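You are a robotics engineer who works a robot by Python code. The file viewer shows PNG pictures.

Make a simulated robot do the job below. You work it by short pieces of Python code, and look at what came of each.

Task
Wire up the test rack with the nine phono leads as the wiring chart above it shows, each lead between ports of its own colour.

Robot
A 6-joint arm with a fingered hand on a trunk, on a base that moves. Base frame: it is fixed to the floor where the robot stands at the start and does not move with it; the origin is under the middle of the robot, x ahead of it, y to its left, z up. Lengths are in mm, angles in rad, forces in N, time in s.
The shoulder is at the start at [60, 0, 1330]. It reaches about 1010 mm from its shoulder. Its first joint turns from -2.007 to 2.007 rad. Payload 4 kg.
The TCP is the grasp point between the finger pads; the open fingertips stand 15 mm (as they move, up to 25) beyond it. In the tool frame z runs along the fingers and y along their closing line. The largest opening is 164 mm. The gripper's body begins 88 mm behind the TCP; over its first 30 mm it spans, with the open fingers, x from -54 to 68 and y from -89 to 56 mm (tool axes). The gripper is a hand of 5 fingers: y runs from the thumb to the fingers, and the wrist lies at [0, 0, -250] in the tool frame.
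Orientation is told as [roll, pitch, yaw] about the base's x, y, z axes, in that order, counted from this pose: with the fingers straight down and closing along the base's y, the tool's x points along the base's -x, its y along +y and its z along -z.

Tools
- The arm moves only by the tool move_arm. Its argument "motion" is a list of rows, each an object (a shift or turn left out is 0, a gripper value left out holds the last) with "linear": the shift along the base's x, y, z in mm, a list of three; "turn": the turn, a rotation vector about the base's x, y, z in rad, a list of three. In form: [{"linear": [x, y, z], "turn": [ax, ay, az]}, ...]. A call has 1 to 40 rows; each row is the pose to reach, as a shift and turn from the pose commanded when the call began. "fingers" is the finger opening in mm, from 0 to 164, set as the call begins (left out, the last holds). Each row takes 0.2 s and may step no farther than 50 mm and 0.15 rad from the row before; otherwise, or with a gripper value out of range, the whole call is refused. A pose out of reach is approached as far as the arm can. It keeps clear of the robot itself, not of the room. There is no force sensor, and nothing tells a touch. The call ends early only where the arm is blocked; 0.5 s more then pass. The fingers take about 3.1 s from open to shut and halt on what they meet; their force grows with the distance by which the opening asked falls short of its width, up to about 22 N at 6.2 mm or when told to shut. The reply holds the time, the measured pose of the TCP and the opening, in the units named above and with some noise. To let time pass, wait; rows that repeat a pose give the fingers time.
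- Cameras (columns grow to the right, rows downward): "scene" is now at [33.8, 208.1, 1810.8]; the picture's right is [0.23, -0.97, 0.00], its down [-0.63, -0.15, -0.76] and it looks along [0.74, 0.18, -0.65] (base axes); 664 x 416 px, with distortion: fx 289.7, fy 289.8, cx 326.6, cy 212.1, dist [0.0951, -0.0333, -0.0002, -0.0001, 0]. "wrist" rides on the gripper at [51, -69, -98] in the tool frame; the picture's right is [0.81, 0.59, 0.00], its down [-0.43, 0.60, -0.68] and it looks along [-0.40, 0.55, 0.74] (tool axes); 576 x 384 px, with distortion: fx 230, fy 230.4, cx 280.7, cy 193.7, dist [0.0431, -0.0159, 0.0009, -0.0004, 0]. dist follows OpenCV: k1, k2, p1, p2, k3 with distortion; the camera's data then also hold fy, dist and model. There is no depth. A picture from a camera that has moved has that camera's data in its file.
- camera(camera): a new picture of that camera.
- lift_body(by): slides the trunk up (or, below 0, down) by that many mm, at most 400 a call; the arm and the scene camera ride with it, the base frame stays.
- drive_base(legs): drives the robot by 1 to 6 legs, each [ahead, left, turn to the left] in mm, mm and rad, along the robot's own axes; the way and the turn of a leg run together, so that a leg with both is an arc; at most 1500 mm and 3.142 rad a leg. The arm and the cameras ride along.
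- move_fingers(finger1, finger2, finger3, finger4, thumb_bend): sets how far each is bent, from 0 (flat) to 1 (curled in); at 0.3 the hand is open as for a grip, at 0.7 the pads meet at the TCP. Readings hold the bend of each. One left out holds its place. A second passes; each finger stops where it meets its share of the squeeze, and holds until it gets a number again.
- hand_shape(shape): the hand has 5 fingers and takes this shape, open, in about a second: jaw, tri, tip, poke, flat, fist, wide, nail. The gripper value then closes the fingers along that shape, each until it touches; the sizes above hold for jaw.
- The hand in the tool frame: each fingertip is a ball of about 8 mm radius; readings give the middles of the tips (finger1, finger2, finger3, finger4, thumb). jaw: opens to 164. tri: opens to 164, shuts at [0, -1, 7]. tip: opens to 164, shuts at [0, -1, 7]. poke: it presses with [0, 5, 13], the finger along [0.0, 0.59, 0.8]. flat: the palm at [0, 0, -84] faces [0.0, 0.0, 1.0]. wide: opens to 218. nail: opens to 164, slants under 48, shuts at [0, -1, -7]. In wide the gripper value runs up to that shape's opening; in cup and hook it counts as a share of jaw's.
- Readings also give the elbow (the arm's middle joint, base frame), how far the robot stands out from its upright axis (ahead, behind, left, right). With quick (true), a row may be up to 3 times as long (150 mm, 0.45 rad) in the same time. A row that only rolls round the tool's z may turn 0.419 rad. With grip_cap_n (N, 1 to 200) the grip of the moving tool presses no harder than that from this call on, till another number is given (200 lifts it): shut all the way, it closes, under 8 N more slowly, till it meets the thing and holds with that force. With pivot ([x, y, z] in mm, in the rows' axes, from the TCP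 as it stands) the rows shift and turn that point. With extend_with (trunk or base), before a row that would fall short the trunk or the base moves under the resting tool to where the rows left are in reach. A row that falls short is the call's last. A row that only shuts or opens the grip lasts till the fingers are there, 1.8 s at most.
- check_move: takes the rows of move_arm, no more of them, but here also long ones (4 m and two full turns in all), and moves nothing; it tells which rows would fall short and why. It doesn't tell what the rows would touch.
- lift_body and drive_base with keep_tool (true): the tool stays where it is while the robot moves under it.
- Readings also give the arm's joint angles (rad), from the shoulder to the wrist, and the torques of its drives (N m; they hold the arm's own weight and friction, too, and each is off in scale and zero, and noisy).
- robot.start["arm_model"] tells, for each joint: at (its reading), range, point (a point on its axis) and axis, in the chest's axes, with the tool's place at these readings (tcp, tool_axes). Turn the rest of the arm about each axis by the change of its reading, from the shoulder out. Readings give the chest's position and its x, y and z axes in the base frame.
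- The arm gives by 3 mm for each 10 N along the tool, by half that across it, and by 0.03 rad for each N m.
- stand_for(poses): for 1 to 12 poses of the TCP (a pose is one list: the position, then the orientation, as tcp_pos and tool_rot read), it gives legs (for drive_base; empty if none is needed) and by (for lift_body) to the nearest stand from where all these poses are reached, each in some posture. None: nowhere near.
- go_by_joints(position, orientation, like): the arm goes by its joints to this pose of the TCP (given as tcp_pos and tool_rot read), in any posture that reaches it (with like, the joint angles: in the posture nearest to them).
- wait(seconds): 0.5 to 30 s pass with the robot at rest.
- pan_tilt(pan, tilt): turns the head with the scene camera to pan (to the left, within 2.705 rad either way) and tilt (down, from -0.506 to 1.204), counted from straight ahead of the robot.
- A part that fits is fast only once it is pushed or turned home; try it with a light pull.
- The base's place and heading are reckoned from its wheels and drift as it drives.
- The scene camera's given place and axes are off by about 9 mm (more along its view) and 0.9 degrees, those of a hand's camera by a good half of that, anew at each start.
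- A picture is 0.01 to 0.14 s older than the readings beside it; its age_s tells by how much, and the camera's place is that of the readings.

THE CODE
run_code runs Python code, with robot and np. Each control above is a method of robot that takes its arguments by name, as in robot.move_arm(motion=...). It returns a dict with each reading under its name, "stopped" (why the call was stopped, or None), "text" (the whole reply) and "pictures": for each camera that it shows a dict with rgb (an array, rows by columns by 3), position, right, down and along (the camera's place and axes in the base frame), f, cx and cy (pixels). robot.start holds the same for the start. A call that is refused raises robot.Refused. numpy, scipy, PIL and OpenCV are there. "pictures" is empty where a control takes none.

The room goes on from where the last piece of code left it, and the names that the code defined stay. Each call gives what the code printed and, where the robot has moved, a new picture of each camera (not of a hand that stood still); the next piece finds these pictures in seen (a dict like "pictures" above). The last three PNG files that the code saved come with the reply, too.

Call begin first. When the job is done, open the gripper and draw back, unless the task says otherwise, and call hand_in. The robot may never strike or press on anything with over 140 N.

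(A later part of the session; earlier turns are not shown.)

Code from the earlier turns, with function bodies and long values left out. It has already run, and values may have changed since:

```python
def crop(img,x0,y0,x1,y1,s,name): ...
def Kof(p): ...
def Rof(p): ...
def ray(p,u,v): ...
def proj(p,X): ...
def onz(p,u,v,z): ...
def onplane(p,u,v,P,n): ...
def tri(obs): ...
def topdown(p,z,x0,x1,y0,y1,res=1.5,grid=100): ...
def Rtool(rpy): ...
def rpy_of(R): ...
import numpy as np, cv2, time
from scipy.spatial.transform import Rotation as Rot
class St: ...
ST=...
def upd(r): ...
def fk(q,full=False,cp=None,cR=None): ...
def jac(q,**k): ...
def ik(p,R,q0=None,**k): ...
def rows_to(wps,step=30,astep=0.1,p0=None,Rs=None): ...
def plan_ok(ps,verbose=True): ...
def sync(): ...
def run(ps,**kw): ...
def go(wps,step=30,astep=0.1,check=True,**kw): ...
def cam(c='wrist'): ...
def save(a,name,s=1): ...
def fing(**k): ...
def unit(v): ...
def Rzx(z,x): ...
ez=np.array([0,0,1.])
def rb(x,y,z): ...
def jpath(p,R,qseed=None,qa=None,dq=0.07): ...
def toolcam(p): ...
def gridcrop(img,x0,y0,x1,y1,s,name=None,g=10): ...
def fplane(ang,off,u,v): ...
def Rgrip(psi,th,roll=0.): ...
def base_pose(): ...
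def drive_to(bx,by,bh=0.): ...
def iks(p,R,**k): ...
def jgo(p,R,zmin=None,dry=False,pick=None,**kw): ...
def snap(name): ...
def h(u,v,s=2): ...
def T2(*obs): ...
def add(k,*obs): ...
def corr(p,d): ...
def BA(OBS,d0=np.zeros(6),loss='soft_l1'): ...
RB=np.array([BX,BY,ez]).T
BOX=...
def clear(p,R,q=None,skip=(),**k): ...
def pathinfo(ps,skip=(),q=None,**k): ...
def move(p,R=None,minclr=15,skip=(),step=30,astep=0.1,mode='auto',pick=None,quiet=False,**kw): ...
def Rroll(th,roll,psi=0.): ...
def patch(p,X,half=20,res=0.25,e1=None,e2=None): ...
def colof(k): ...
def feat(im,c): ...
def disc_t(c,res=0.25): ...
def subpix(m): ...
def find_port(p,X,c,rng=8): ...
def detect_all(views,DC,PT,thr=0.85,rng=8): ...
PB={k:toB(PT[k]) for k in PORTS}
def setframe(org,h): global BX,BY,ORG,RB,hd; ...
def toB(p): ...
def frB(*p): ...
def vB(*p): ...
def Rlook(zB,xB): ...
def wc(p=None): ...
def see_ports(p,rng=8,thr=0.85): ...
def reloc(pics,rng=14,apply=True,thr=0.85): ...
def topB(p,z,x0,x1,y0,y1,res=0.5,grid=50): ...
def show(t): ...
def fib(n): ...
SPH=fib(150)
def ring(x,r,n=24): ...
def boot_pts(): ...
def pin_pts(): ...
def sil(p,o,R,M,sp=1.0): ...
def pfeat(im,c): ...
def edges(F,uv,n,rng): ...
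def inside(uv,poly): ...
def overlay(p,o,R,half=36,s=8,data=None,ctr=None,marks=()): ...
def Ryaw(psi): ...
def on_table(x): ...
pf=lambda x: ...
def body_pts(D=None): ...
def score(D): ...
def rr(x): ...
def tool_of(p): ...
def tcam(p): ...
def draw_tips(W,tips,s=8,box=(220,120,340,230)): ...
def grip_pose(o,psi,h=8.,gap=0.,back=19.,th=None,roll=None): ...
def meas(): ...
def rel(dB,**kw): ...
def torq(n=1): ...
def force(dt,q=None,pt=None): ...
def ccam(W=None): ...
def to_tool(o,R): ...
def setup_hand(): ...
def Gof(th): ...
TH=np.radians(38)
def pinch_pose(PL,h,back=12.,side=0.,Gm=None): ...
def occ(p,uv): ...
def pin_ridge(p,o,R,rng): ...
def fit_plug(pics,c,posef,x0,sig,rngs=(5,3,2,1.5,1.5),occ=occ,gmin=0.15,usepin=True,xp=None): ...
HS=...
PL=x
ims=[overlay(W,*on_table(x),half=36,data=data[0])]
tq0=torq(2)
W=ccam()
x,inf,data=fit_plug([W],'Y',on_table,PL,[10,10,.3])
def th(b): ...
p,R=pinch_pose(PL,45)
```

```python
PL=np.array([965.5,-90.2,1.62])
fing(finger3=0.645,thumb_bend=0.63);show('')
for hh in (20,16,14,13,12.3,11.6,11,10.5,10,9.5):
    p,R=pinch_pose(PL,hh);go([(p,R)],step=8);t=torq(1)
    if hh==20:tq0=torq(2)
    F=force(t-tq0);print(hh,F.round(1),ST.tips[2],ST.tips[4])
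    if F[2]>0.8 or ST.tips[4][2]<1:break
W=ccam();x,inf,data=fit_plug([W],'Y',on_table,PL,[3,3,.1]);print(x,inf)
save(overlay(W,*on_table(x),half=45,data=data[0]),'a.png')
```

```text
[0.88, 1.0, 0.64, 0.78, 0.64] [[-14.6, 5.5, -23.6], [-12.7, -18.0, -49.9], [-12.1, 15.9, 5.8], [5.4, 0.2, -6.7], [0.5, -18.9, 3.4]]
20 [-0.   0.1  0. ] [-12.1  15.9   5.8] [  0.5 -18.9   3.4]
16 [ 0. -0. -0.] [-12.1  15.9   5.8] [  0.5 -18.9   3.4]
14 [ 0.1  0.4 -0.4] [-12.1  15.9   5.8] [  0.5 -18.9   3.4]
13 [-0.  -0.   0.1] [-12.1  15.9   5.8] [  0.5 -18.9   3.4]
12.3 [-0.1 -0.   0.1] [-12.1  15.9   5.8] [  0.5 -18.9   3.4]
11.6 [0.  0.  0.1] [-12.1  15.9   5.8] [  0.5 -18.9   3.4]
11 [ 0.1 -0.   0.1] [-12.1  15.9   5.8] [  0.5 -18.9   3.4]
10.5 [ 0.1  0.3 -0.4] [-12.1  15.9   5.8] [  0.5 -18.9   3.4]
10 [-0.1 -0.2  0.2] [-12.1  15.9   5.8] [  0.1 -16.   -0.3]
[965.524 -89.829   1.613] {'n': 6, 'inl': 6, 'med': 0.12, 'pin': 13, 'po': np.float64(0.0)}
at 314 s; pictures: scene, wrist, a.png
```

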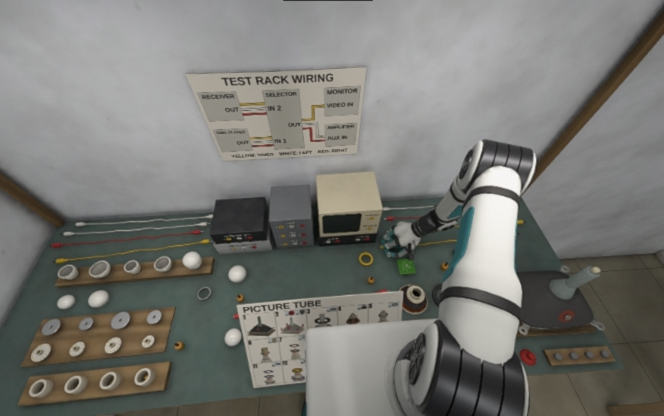

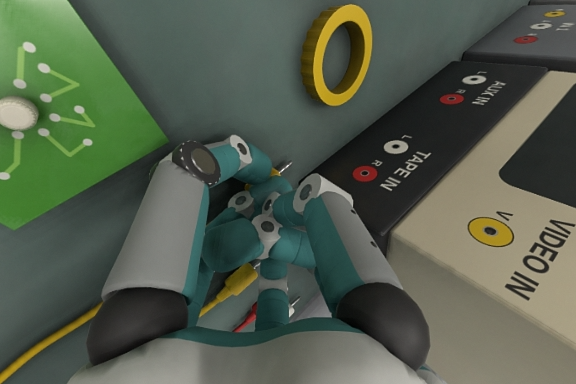

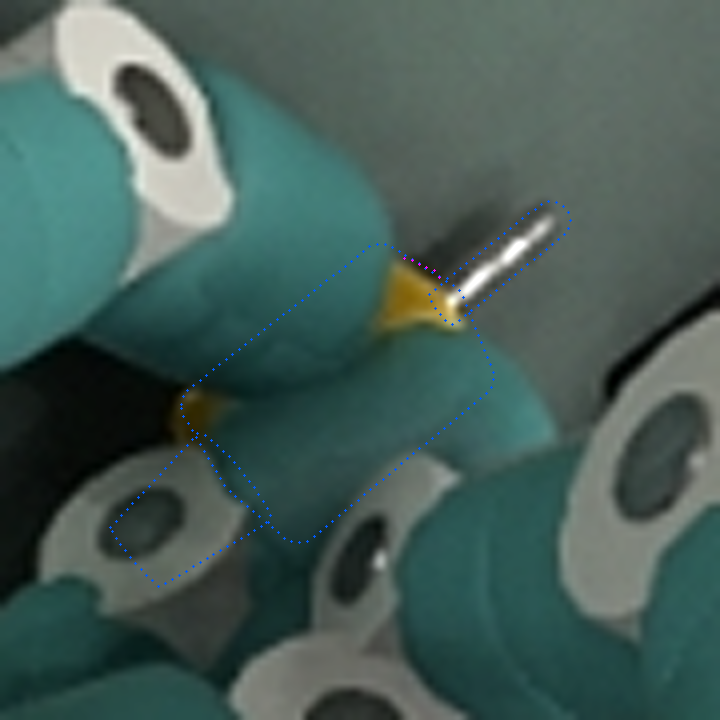

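```python
p,R=pinch_pose(PL,22);go([(p,R)],step=8)
fing(thumb_bend=0.53);fing(thumb_bend=0.58);fing(thumb_bend=0.63);show('')
for hh in (13,10.8):
    p,R=pinch_pose(PL,hh);go([(p,R)],step=5)
tq0=torq(2);show('down')
fing(finger3=0.655,thumb_bend=0.64);show('a');print(force(torq(1)-tq0))
fing(finger3=0.72,thumb_bend=0.72);show('b');print(force(torq(1)-tq0));show('c');print(ST.r['gripper_width'])
W=ccam();x,inf,data=fit_plug([W],'Y',on_table,PL,[3,3,.1]);print(x,inf)
save(overlay(W,*on_table(x),half=45,data=data[0]),'a.png')
```

```text
[0.88, 1.0, 0.64, 0.78, 0.64] [[-14.6, 5.5, -23.6], [-12.7, -18.0, -49.9], [-12.1, 15.9, 5.8], [4.7, 0.4, -6.6], [0.1, -18.7, 5.0]]
down [0.88, 1.0, 0.64, 0.78, 0.64] [[-14.6, 5.5, -23.6], [-12.7, -18.0, -49.9], [-12.1, 15.9, 5.8], [4.7, 0.4, -6.6], [0.1, -18.7, 5.0]]
a [0.88, 1.0, 0.65, 0.78, 0.64] [[-14.6, 5.5, -23.6], [-12.7, -18.0, -49.9], [-11.1, 14.4, 6.1], [4.7, 0.4, -6.6], [-0.2, -17.2, 3.8]]
[-0.107 -0.128  0.214]
b [0.89, 1.0, 0.62, 0.79, 0.76] [[-14.9, 8.2, -24.1], [-12.7, -18.0, -49.9], [-9.9, 16.6, 10.9], [5.7, 3.1, -8.4], [0.1, -2.7, 4.5]]
[-1.415 -1.591  3.358]
c [0.89, 1.0, 0.62, 0.79, 0.76] [[-14.9, 8.2, -24.1], [-12.7, -18.0, -49.9], [-9.9, 16.6, 10.9], [5.7, 3.1, -8.4], [0.1, -2.7, 4.5]]
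20.4
[969.086 -89.946   1.634] {'n': 0, 'inl': 0, 'med': -1, 'pin': 11, 'po': np.float64(0.02)}
at 323 s; pictures: scene, wrist, a.png
```

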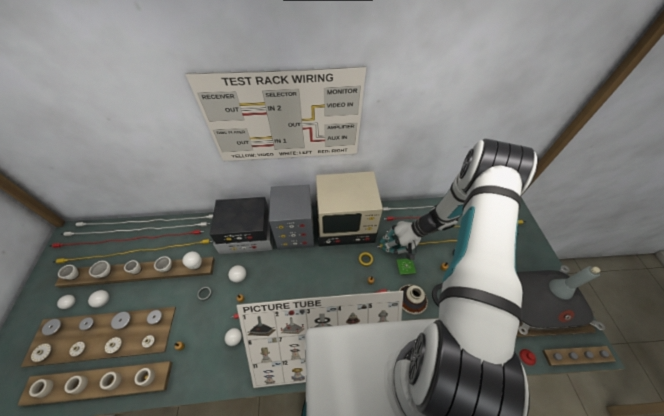

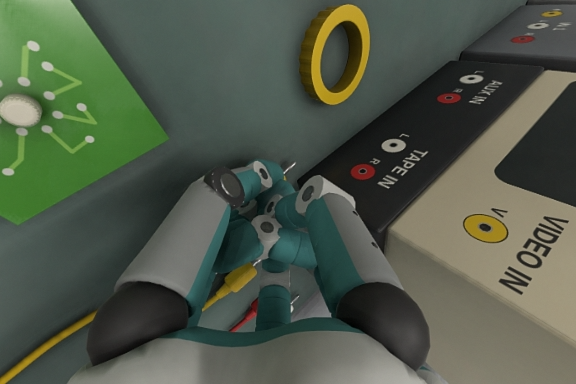

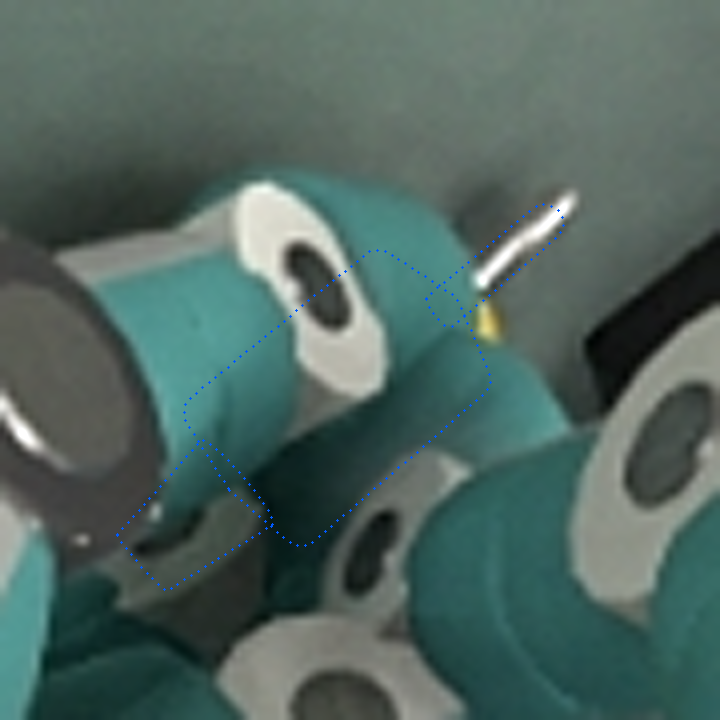

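```python
ims=[]
for dz in (6,20,30):
    rel([0,0,dz],step=6);print(force(torq(1)-tq0));show('');ims.append(gridcrop(cam()['rgb'],220,120,340,240,4))
save(np.hstack(ims),'a.png')
```

```text
[-0.026 -0.16   0.024]
 [0.89, 1.0, 0.62, 0.79, 0.74] [[-14.9, 8.2, -24.1], [-13.4, -17.9, -50.8], [-11.8, 15.1, 12.2], [5.9, 1.6, -8.6], [-0.2, -4.7, 3.6]]
[-0.171 -0.276  0.064]
 [0.89, 1.0, 0.61, 0.79, 0.76] [[-14.9, 8.2, -24.1], [-13.4, -17.9, -50.8], [-14.2, 13.8, 13.3], [6.1, 3.2, -7.3], [0.0, -3.5, 4.3]]
[-0.339 -0.587  0.674]
 [0.89, 1.0, 0.62, 0.79, 0.73] [[-14.9, 8.2, -24.1], [-13.4, -17.9, -50.8], [-14.7, 12.2, 12.1], [6.1, 3.2, -7.3], [0.0, -3.5, 4.3]]
at 329 s; pictures: scene, wrist, a.png
```

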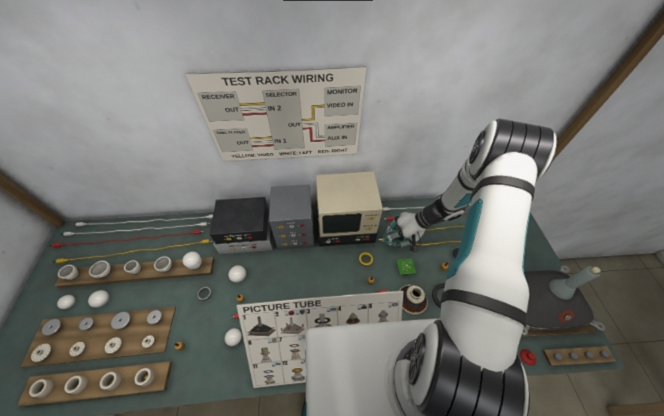

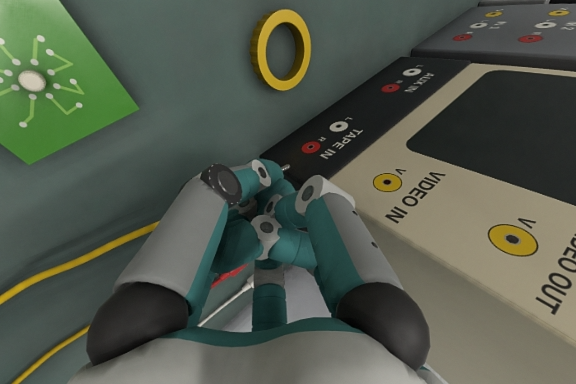

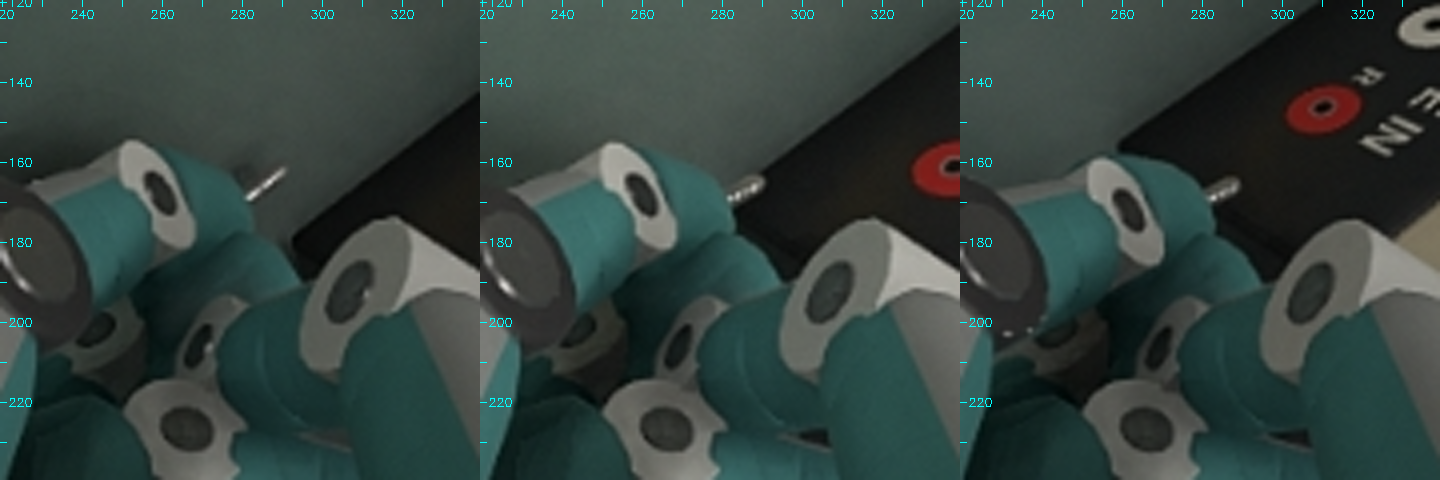

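```python
p,R=pinch_pose(PL,15);go([(p,R)],step=8);print(force(torq(1)-tq0))
fing(finger3=0.62,thumb_bend=0.6);show('')
rel([0,0,12]);fing(finger3=0.645,thumb_bend=0.53);show('')
W=ccam();x,inf,data=fit_plug([W],'Y',on_table,PL+[4,0,0],[10,10,.4],rngs=(8,5,3,2,1.5));print(x,inf)
save(overlay(W,*on_table(x),half=45,data=data[0]),'a.png')
```

```text
[-0.974 -1.685  5.868]
 [0.89, 1.0, 0.6, 0.79, 0.33] [[-14.7, 7.3, -24.2], [-13.4, -17.9, -50.8], [-16.3, 19.4, 11.9], [5.4, 1.6, -7.2], [-0.1, -30.4, 8.1]]
 [0.89, 1.0, 0.64, 0.79, 0.2] [[-14.7, 7.3, -24.2], [-13.4, -17.9, -50.8], [-12.3, 15.9, 7.2], [5.4, 1.6, -7.2], [-0.9, -54.8, 7.0]]
[967.91  -88.818   1.409] {'n': 53, 'inl': 47, 'med': 0.17, 'pin': 13, 'po': np.float64(-0.04)}
at 334 s; pictures: scene, wrist, a.png
```

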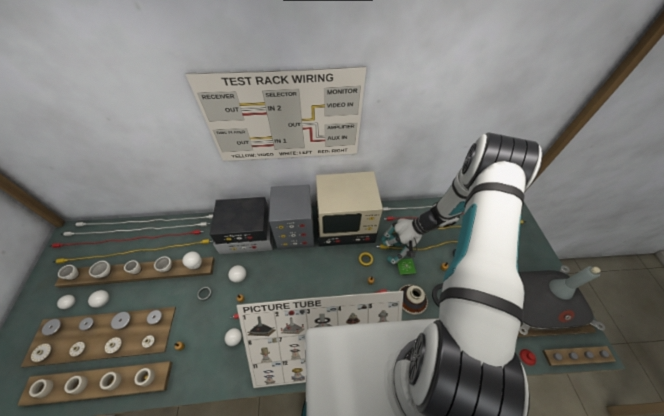

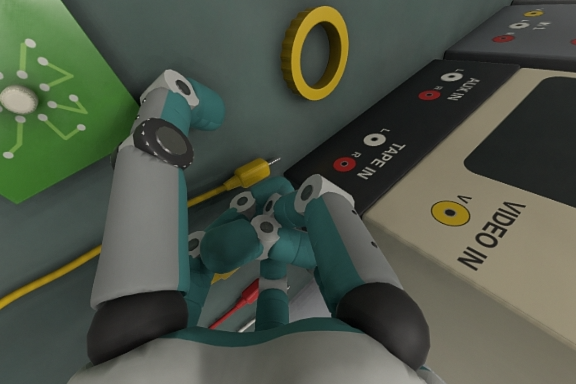

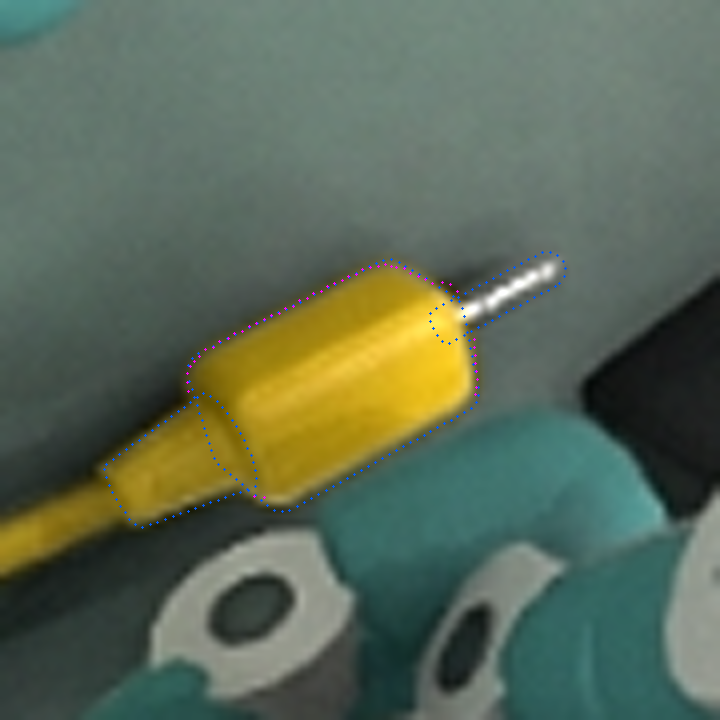

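```python
upd(robot.wait(seconds=1));show('wait');print(ST.r['text'])
for b in (0.53,0.53,0.58):th(b)
```

```text
wait [0.89, 1.0, 0.64, 0.79, 0.21] [[-14.7, 7.3, -24.2], [-13.4, -17.9, -50.8], [-12.3, 15.9, 7.2], [5.4, 1.6, -7.2], [-0.1, -58.2, 6.9]]
clock: 335.4
tcp_pos: [926.6, 290.6, 795.0]
tool_rot: [0.317, 0.595, -0.718]
gripper_width: 58.8
shape: fingers
bend: [0.89, 1.0, 0.64, 0.79, 0.21]
fingertips: [[-14.7, 7.3, -24.2], [-13.4, -17.9, -50.8], [-12.3, 15.9, 7.2], [5.4, 1.6, -7.2], [-0.1, -58.2, 6.9]]
joint angles: [0.449, 1.278, 0.0, 1.541, 0.901, 0.826, -1.592]
joint torques: [0.55, -22.84, -1.55, -4.18, 0.31, 0.74, 0.07]
elbow: [811.1, 148.8, 1362.7]
trunk travel left (down, up): [-829.0, 161.0]
robot x, y, heading: [405.4, 143.1, 0.407]
stands out: [599.0, 337.0, 308.0, 308.0]
chest position: [407.4, 142.8, 1299.2]
chest axes: [[0.9186, 0.3952, -0.0018], [-0.3952, 0.9186, 0.0001], [0.0017, 0.0006, 1.0]]
head pan, tilt: [-0.099, 0.948]
0.53 0.23 [  0.6 -57.8   8.2] [-0.1  0.1 -0. ]
0.53 0.23 [  0.7 -58.6   9.3] [-0.1 -0.1  0. ]
0.58 0.23 [ -0.6 -49.1   9.2] [ 0.  -0.1  0. ]
at 339 s; pictures: scene, wrist
```

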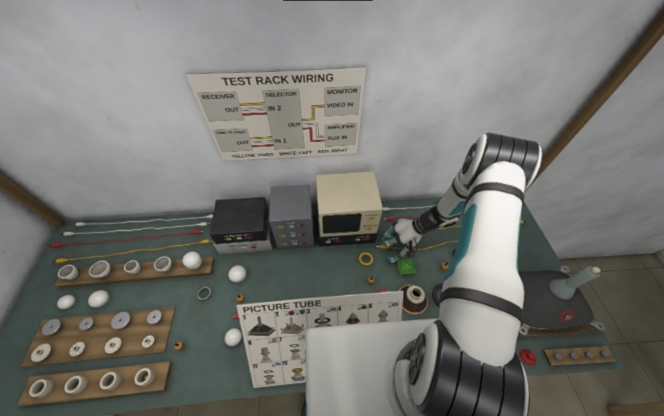

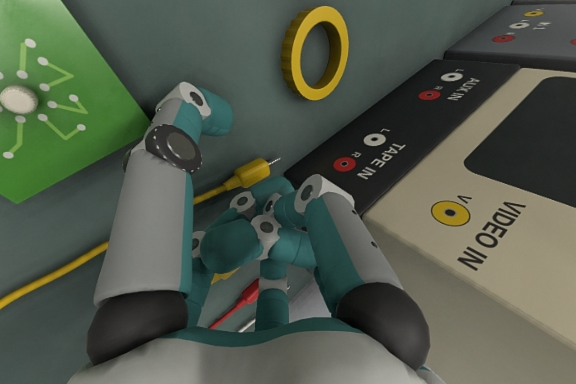

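```python
rel([-10,-30,70]);tq0=torq(1)
ims=[]
for b in (0.58,0.45,0.3,0.15,0.3,0.45,0.58,0.63):
    th(b);ims.append(cv2.resize(cam()['rgb'][0:300,60:330],None,fx=1.3,fy=1.3))
save(np.vstack([np.hstack(ims[:4]),np.hstack(ims[4:])]),'a.png')
```

```text
0.58 0.23 [ -0.1 -49.7   9.6] [0.1 0.1 0.1]
0.45 0.32 [ -0.6 -73.8   6.1] [0.1 0.  0.3]
0.3 0.31 [  0.6 -92.9   5.8] [ 0.1  0.3 -0.1]
0.15 0.3 [   0.3 -113.5   -6.9] [0.1 0.1 0.1]
0.3 0.31 [ -0.3 -94.7   5.3] [0.2 0.1 0.2]
0.45 0.41 [  0.2 -64.9   8.1] [ 0.1  0.3 -0.1]
0.58 0.57 [  0.  -30.4   4.6] [0.1 0.  0.1]
0.63 0.64 [  0.1 -20.3   4.8] [-0.   0.2  0.1]
at 349 s; pictures: scene, wrist, a.png
```

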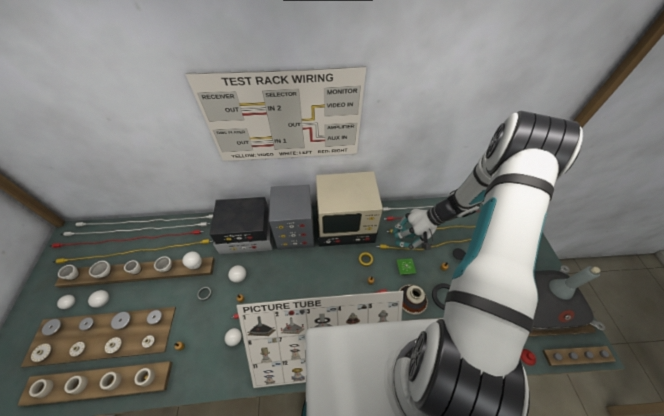

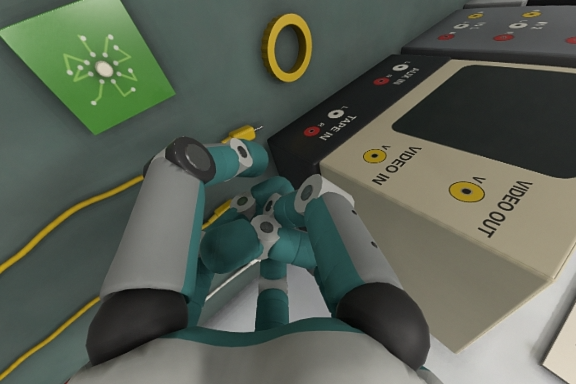

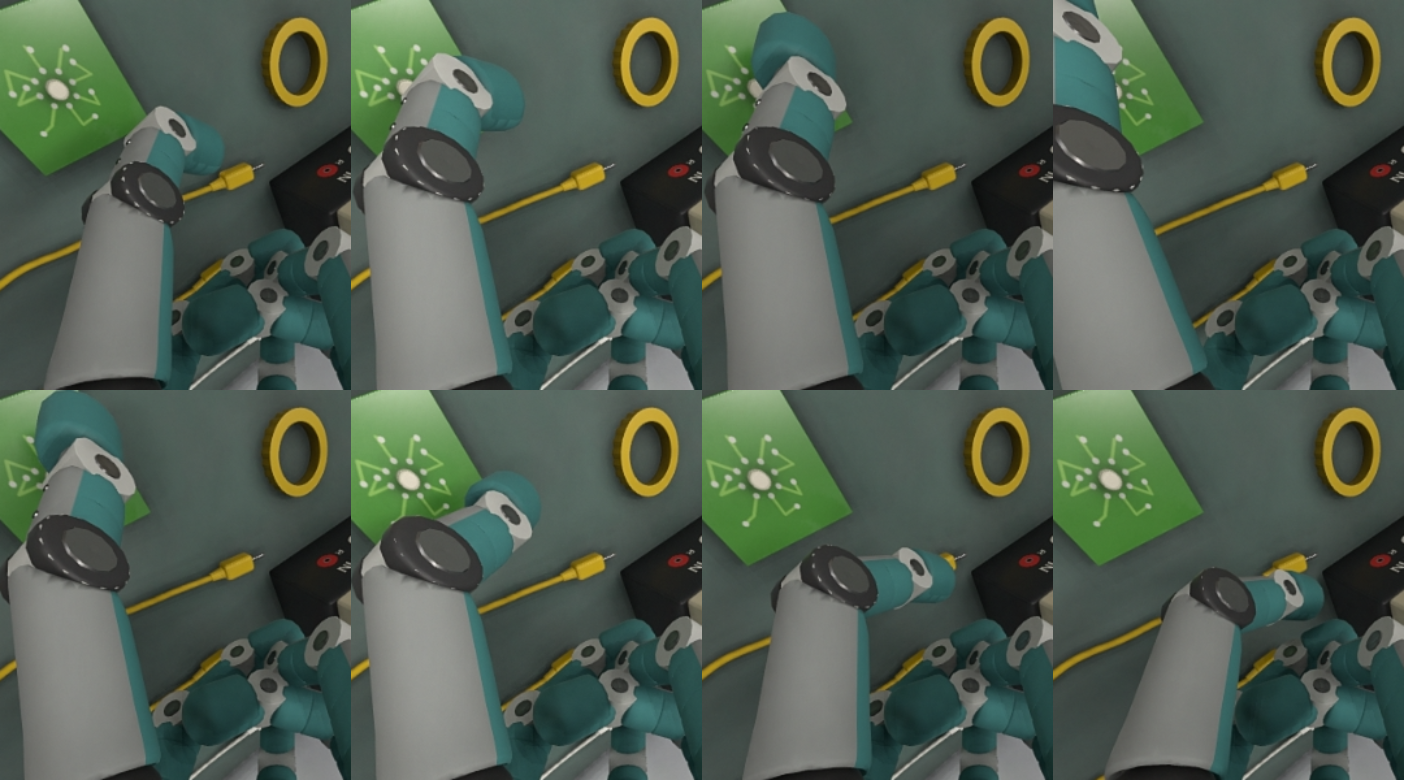

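```python
rel([-20,-10,40])
def setup_hand(order):
    upd(robot.hand_shape(shape='tip'));upd(robot.wait(seconds=1.0))
    for f,b in order:
        fing(**{f:0.72})
        for i in range(3):fing(**{f:b})
    fing(finger1=0.5,finger3=0.5);fing(finger1=0.6,finger3=0.6);fing(finger1=0.645,finger3=0.645);fing(finger1=0.645,finger3=0.645);show('setup')
ims=[]
for order in ([('thumb_bend',1.0),('finger4',0.92),('finger2',0.84)],[('thumb_bend',1.0),('finger2',0.92),('finger4',0.84)]):
    setup_hand(order);ims.append(gridcrop(cam()['rgb'],170,110,400,320,3,None,20))
save(np.hstack(ims),'a.png')
```

```text
setup [0.64, 0.79, 0.64, 0.9, 1.0] [[19.1, -6.2, 5.6], [-4.0, -3.8, -8.5], [-13.1, 16.5, 6.6], [17.5, 4.1, -27.5], [-0.8, 29.7, -45.8]]
setup [0.64, 0.89, 0.64, 0.79, 1.0] [[18.7, -5.5, 7.6], [-7.0, -13.6, -25.6], [-12.3, 15.7, 7.4], [6.3, 2.9, -8.0], [0.0, 28.6, -44.0]]
at 391 s; pictures: scene, wrist, a.png
```

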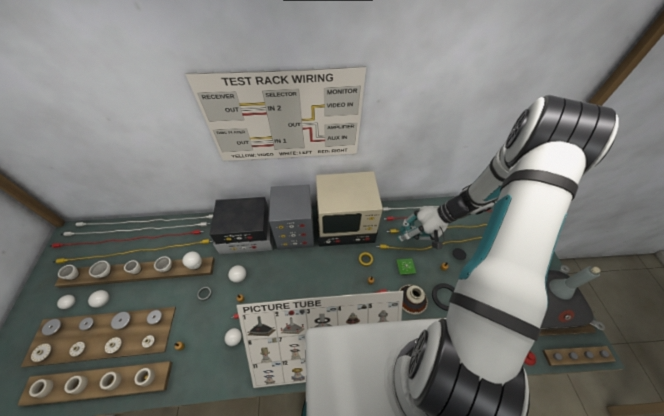

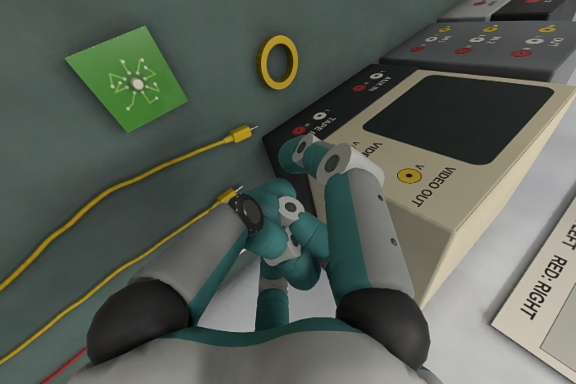

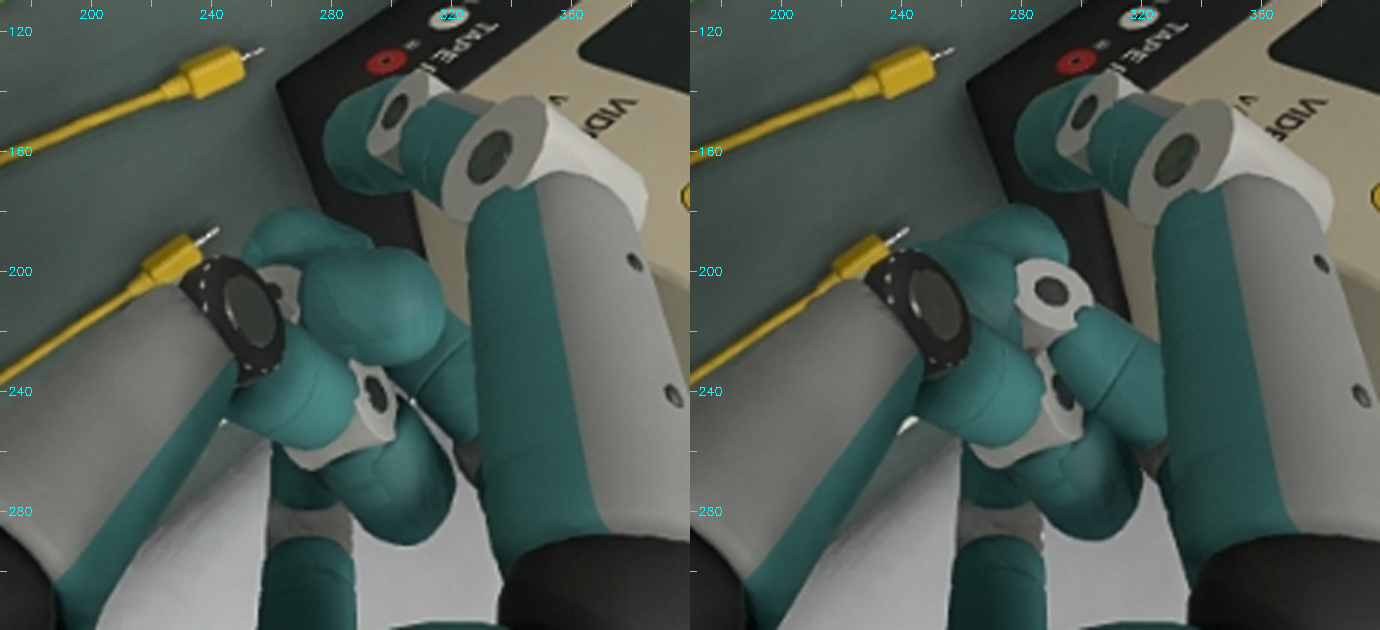

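```python
ORDER=[('thumb_bend',1.0),('finger4',0.92),('finger2',0.84)]
setup_hand(ORDER)
lib11=r'''
F1c=np.array([14,-4.55,6.5]);F3c=np.array([-8.65,11.9,6.5]);CP=(F1c+F3c)/2
def Gof(th):
    l=unit(F3c-F1c);e=np.cross(ez,l);e*=-np.sign(e[1])
    a=np.cos(th)*e+np.sin(th)*ez;return np.array([a,l,np.cross(a,l)]).T
G=Gof(TH)
HS=[((0,0,-108),58),((0,0,-160),45),((0,0,-205),45),((0,0,-250),58),((49,-69,-105),22),((36,-49,-128),18),
((0,-28,-40),12),((22,30,-36),10),((-26,35,-36),10),((41,-13,-36),10),((-30,-10,-36),10),((28,-9,-12),9),((8,11,-19),9),((-17,23,-12),9),((-11,15,6),8),((18,-6,6),8),((-4,-4,-8),8)]
HC=np.array([c for c,_ in HS],float);HR=np.array([r for _,r in HS],float)
STATIC=np.array([(222,200),(240,192),(249,191),(255,181),(268,177),(283,181),(295,190),(310,193),(320,205),(330,200),(330,384),(100,384),(100,300)],np.float32)
def occ(p,uv):
    t=p.get('tips',ST.tips)[0];T=tcam(p)
    pts=np.vstack([t+np.array([1,-.3,-1])+9.2*SPH,t+np.array([14,-4.5,-19])+10.5*SPH,np.array([41,-13,-36])+12*SPH])
    a=inside(uv,proj(T,pts))>-0.7
    b=np.array([cv2.pointPolygonTest(STATIC,(float(u),float(v)),False)>=0 for u,v in uv])
    return a|b
'''
exec(lib11);print(G,np.linalg.det(G))
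PL=np.array([967.9,-88.8,1.41])
p,R=pinch_pose(PL+[-50,-80,0],200);print(iks(p,R));move(p,R,pick=lambda q:abs(q[3]-0.7)+abs(q[4]-.8),mode='joint')
p,R=pinch_pose(PL,20,back=35);print(pathinfo(rows_to([(p,R)]),skip=('table',)))
p,R=pinch_pose(PL,10);print(pathinfo(rows_to([(p,R)]),skip=('table',)))
```

```text
setup [0.64, 0.79, 0.64, 0.9, 1.0] [[19.8, -6.9, 6.7], [-3.7, -4.3, -7.8], [-11.7, 17.2, 6.9], [16.0, 5.2, -26.4], [0.0, 30.2, -44.7]]
[[-0.463 -0.809 -0.362]
 [-0.638  0.588 -0.498]
 [ 0.616  0.    -0.788]] 1.0
[array([0.643, 0.827, 1.847, 0.731, 0.957, 1.138]), array([ 0.642,  0.828,  1.847, -2.41 , -0.957, -2.004])]
move [ 915.9 -181.1  967.9] {'err': 0, 'step': 0, 'clr': (41.6, 'tube', 3), 'q': array([0.643, 0.827, 1.847, 0.731, 0.957, 1.138]), 'joint': True}
{'err': 0.0, 'step': 0.07, 'clr': (31.9, 'tube', 3), 'q': array([0.498, 1.293, 1.536, 0.928, 0.812, 1.039])}
{'err': 0.0, 'step': 0.06, 'clr': (24.2, 'mon', 15), 'q': array([0.455, 1.312, 1.539, 0.98 , 0.789, 1.025])}
at 417 s; pictures: scene, wrist
```

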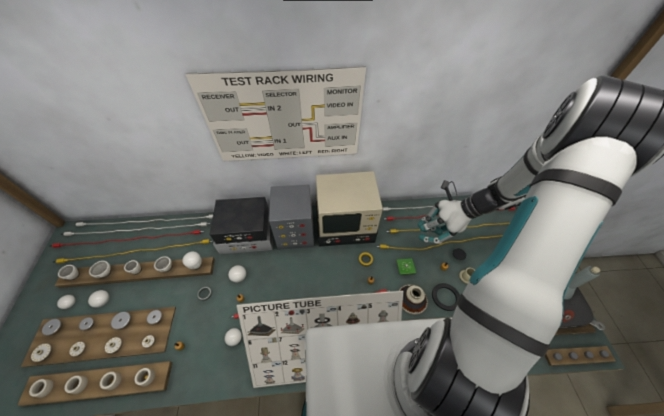

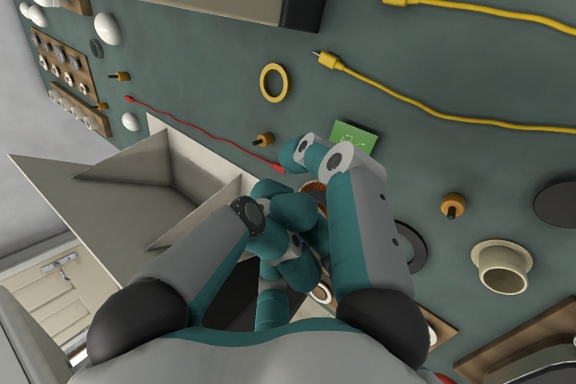

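```python
p,R=pinch_pose(PL,24,back=32);move(p,R,skip=('table',))
W=ccam();x,inf,data=fit_plug([W],'Y',on_table,PL,[10,10,.4],rngs=(8,5,3,2,1.5));print(x,inf);PL=x
ims=[overlay(W,*on_table(x),half=36,data=data[0])]
p,R=pinch_pose(PL,24);go([(p,R)])
for hh in (16,13,11.5,10.7,10,9.4,8.8,8.2):
    p,R=pinch_pose(PL,hh);go([(p,R)],step=8);t=torq(1)
    if hh==16:tq0=torq(2)
    F=force(t-tq0);print(hh,F.round(1),ST.tips[0],ST.tips[2])
    if F[2]>1.0:break
W=ccam();x,inf,data=fit_plug([W],'Y',on_table,PL,[3,3,.1]);print(x,inf)
ims.append(overlay(W,*on_table(x),half=36,data=data[0]));save(np.hstack(ims),'a.png')
```

```text
move [ 962.7 -120.8  791.9] {'err': 0.0, 'step': 0.07, 'clr': (33.1, 'tube', 3), 'q': array([0.492, 1.281, 1.548, 0.933, 0.81 , 1.04 ])}
[970.509 -86.702   1.424] {'n': 65, 'inl': 56, 'med': 0.19, 'pin': 13, 'po': np.float64(-0.13)}
16 [-0.1  0.1  0. ] [19.8 -6.9  6.7] [-11.7  17.2   6.9]
13 [ 0.2  0.2 -0.2] [19.8 -6.9  6.7] [-11.7  17.2   6.9]
11.5 [-0.1 -0.  -0. ] [19.8 -6.9  6.7] [-11.7  17.2   6.9]
10.7 [-0.1  0.  -0.1] [19.8 -6.9  6.7] [-11.7  17.2   6.9]
10 [1.5 0.3 1.6] [17.7 -6.1  6.4] [-11.2  16.4   5.9]
[970.714 -85.932   1.395] {'n': 33, 'inl': 28, 'med': 0.23, 'pin': 13, 'po': np.float64(0.07)}
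at 426 s; pictures: scene, wrist, a.png
```

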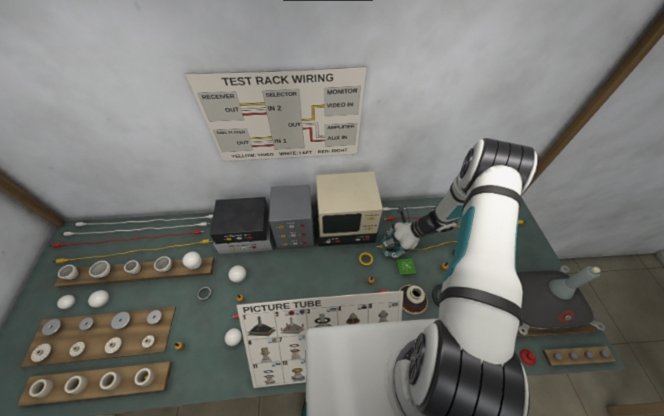

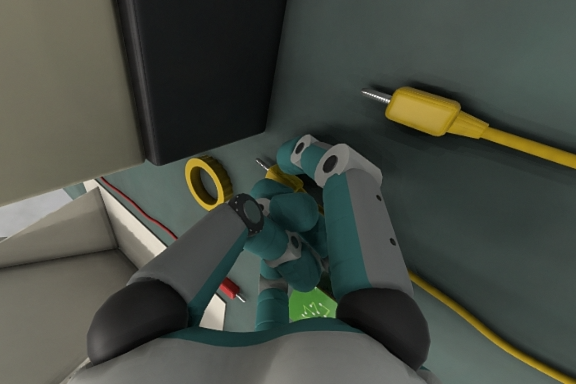

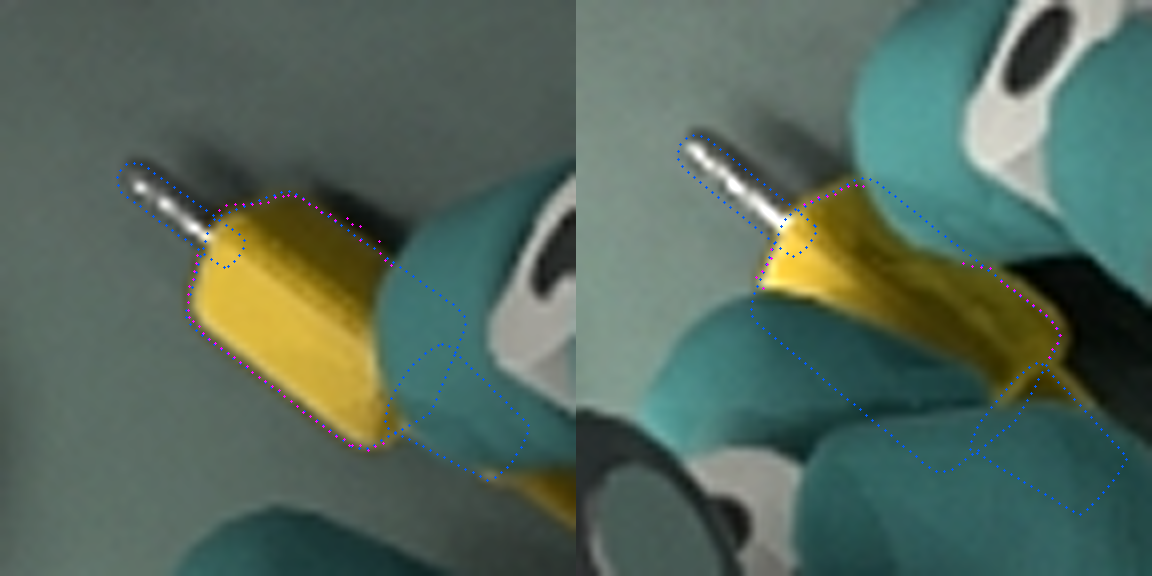

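```python
p,R=pinch_pose(PL,10.2);go([(p,R)])
fing(finger1=0.66,finger3=0.66);show('a');print(force(torq(1)-tq0))
p,R=pinch_pose(PL,9.5);go([(p,R)]);print(force(torq(1)-tq0))
fing(finger1=0.70,finger3=0.70);show('b');print(force(torq(1)-tq0))
W=ccam();x,inf,data=fit_plug([W],'Y',on_table,PL,[3,3,.1]);print(x,inf)
ims=[overlay(W,*on_table(x),half=30,s=7,data=data[0])];oT,RT=to_tool(*on_table(x));print(oT,RT,(oT-CP)@G)
for dz in (6,20,30):
    rel([0,0,dz],step=6);print(force(torq(1)-tq0));show('');ims.append(overlay(tcam(cam()),oT,RT,half=30,s=7))
save(np.vstack([np.hstack(ims[:2]),np.hstack(ims[2:])]),'a.png')
```

```text
a [0.66, 0.8, 0.66, 0.9, 1.0] [[16.0, -4.6, 5.9], [-3.4, -5.1, -9.3], [-8.1, 13.0, 6.1], [16.6, 4.3, -28.4], [-0.7, 30.2, -45.2]]
[ 0.24  -0.041  1.454]
[ 0.231 -0.243  2.139]
b [0.66, 0.8, 0.67, 0.9, 1.0] [[10.9, -5.4, 11.2], [-3.4, -5.1, -9.3], [-7.7, 8.6, 9.4], [16.4, 4.4, -27.8], [0.1, 28.7, -43.5]]
[ 1.297 -2.406  5.938]
[971.268 -82.624   1.541] {'n': 14, 'inl': 12, 'med': 0.11, 'pin': 13, 'po': np.float64(-0.09)}
[-3.408 -4.967 19.198] [[-0.554 -0.75  -0.362]
 [-0.565  0.658 -0.498]
 [ 0.612 -0.071 -0.788]] [16.144 -0.156 -3.5  ]
[-0.677  0.073  1.155]
 [0.64, 0.8, 0.69, 0.9, 1.0] [[14.6, -3.1, 11.6], [-3.4, -5.1, -9.3], [-6.6, 6.9, 7.4], [17.3, 4.5, -27.9], [-0.5, 29.8, -45.4]]
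[-0.145 -0.127  0.142]
 [0.64, 0.8, 0.68, 0.9, 1.0] [[14.6, -3.1, 11.6], [-3.4, -5.1, -9.3], [-3.4, 11.3, 8.3], [17.7, 3.8, -26.7], [0.3, 29.9, -44.8]]
[-0.326 -0.214  0.182]
 [0.64, 0.8, 0.68, 0.9, 1.0] [[15.0, -2.8, 12.7], [-3.4, -5.1, -9.3], [-3.4, 11.3, 8.3], [16.3, 3.9, -28.5], [-0.2, 30.3, -43.9]]
at 437 s; pictures: scene, wrist, a.png
```

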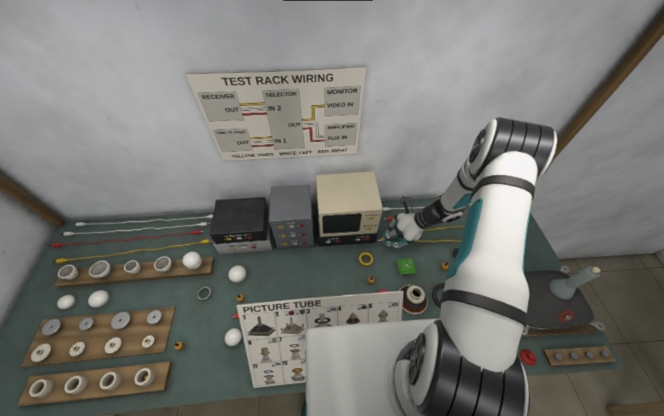

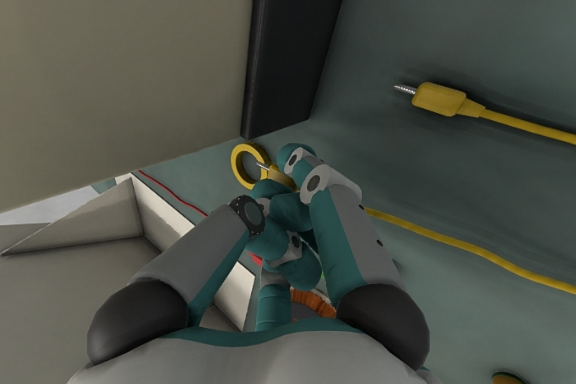

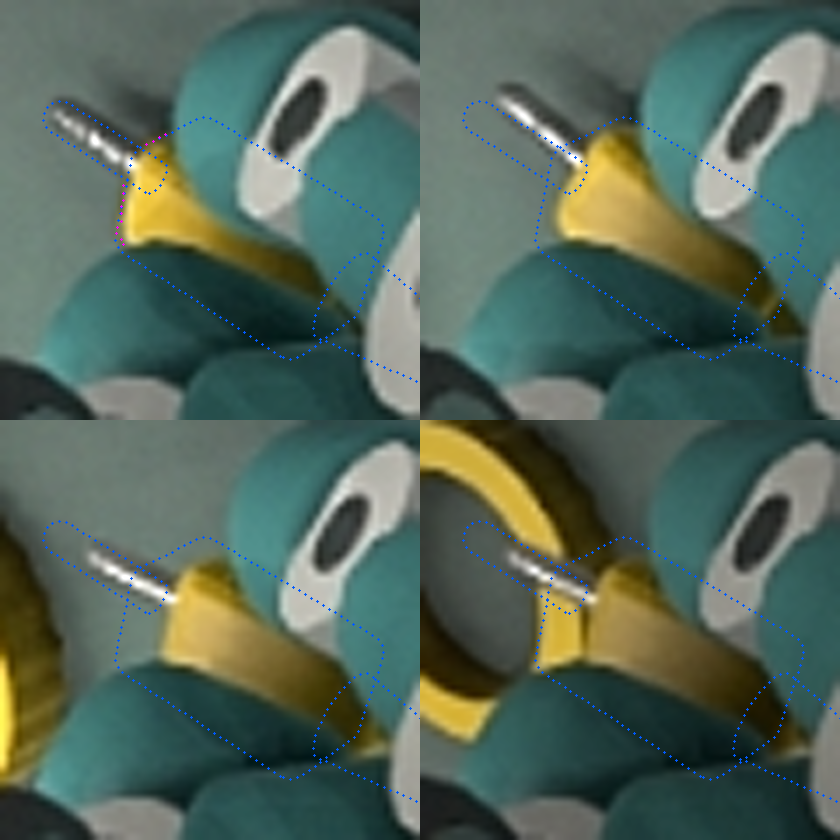

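```python
ims=[]
def peek(tag=''):
    W=cam();ims.append(gridcrop(np.clip(W['rgb']*1.3,0,255).astype(np.uint8),235,135,315,205,5));print(tag,ST.r['clock'],ST.tips[0],ST.tips[2]);return W
def sheet(name='a.png',n=3):
    z=np.zeros_like(ims[0]);L=ims+[z]*(-len(ims)%n)
    save(np.vstack([np.hstack(L[i:i+n]) for i in range(0,len(L),n)]),name)
peek()
upd(robot.wait(seconds=5));peek('5s')
upd(robot.wait(seconds=10));peek('15s')
rel([0,-40,60],step=15);peek('up')
rel([0,-60,80],step=15);peek('up')
upd(robot.wait(seconds=10));peek('10s')
sheet()
```

```text
437.1 [15.  -2.8 12.7] [-3.4 11.3  8.3]
5s 442.1 [15.  -2.8 12.7] [-3.4 11.3  8.3]
15s 452.1 [15.  -2.8 12.7] [-3.4 11.3  8.3]
up 453.5 [15.  -2.8 12.7] [-4.2 10.7  7.1]
up 455.5 [15.  -2.8 12.7] [-4.2 10.7  7.1]
10s 466.0 [15.  -2.8 12.7] [-4.2 10.7  7.1]
at 466 s; pictures: scene, wrist, a.png
```

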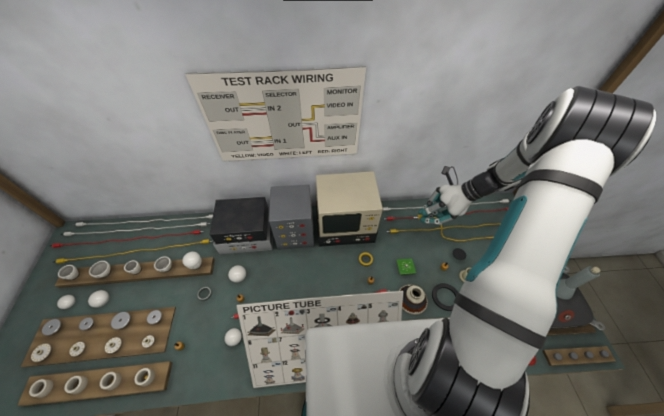

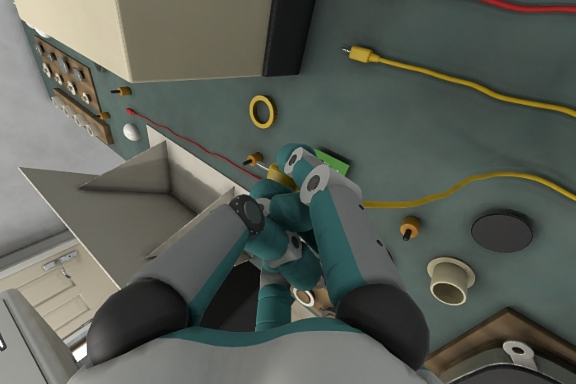

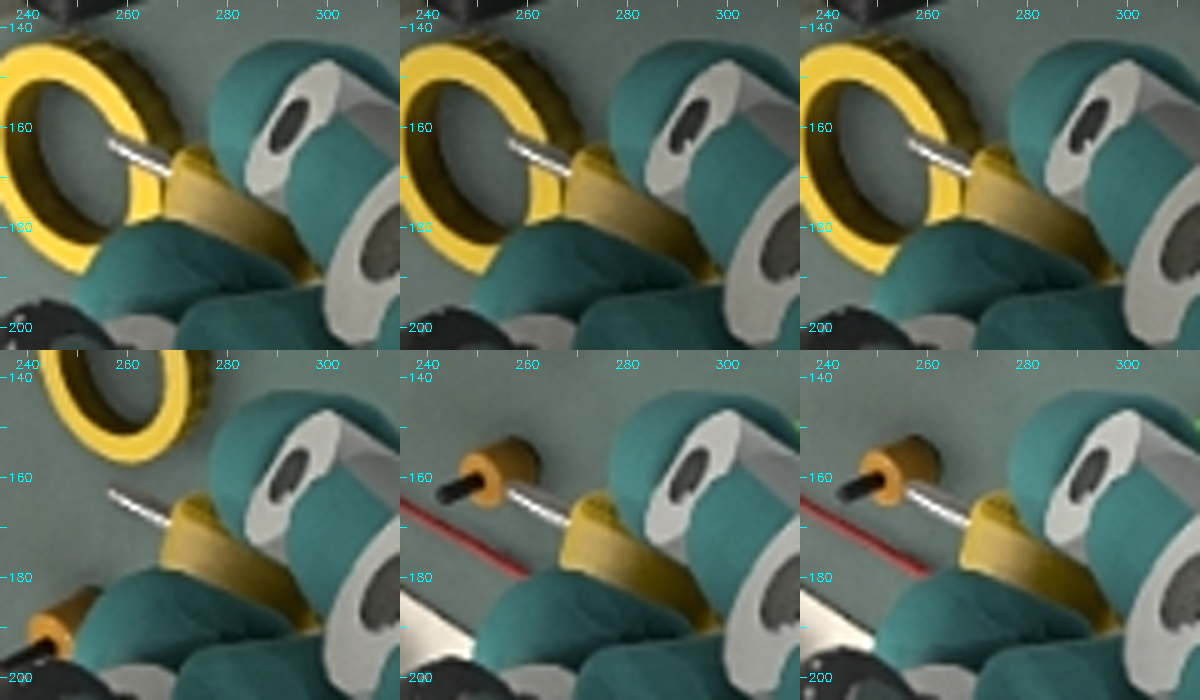

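```python
def plug_pose(oB,psi=0.,pitch=0.,roll=0.,oT=None,RT=None):
    """tool pose that puts the plug's front face centre at oB; pitch>0: nose up"""
    oT=CP+12*G[:,0]-3*G[:,2] if oT is None else oT;RT=G if RT is None else RT
    R=RB@Rot.from_euler('xyz',[roll,-pitch,psi]).as_matrix()@RT.T
    return frB(oB)-R@oT,R
for k in ['disY','disR','in1Y','in1R','outY','auxR','vidY']:
    p,R=plug_pose(PB[k]);s=iks(p,R);print(k,s,clear(p,R,s[0]))
print(toB(ST.p),ST.q)
for psi,pit in [(1.57,0),(1.57,-0.6),(3.14,-0.9),(-1.57,-0.5),(0,0),(0,0.3)]:
    p,R=plug_pose([930,-280,1340],psi,pit);print(psi,pit,iks(p,R))
S=seen['scene'];save(topB(S,762,700,1200,-700,100,0.8,100),'a.png')
```

```text
disY [array([-0.972,  1.372,  1.232, -1.367,  0.548, -0.322]), array([-0.973,  1.373,  1.233,  1.775, -0.548,  2.82 ])] (-10.0, 'egg', 7)
disR [array([-0.896,  1.28 ,  1.479, -1.698,  0.508, -0.018])] (4.8, 'left', 10)
in1Y [array([-0.734,  1.182,  1.78 , -2.211,  0.542,  0.392]), array([-0.734,  1.182,  1.78 ,  0.93 , -0.542, -2.749])] (4.0, 'sel', 10)
in1R [array([-0.603,  1.154,  1.914, -2.477,  0.604,  0.553]), array([-0.603,  1.154,  1.914,  0.665, -0.604, -2.588])] (4.1, 'sel', 10)
outY [array([-0.734,  0.861,  1.975, -2.016,  0.477,  0.17 ]), array([-0.734,  0.861,  1.975,  1.125, -0.477, -2.971])] (4.8, 'sel', 16)
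auxR [array([-0.304,  1.15 ,  2.054, -2.857,  0.723,  0.655]), array([-0.304,  1.15 ,  2.054,  0.285, -0.723, -2.486])] (3.5, 'mon', 10)
vidY [array([ 0.019,  0.925,  2.238, -0.016, -0.685, -2.515])] (3.7, 'mon', 10)
[ 969.15  -198.659  972.724] [0.611 0.909 1.649 0.691 1.042 1.236]
1.57 0 []
1.57 -0.6 []
3.14 -0.9 [array([0.575, 0.036, 1.756, 0.139, 1.152, 0.012])]
-1.57 -0.5 [array([ 0.428,  0.121,  1.651, -0.154,  1.304, -1.334])]
0 0 [array([ 0.732, -0.173,  2.103,  0.619,  0.786,  2.688]), array([ 0.732, -0.173,  2.103, -2.523, -0.786, -0.453])]
0 0.3 [array([ 0.841, -0.225,  2.304,  1.208,  0.712,  2.097]), array([ 0.841, -0.225,  2.303, -1.934, -0.712, -1.044])]
at 466 s; pictures: a.png
```

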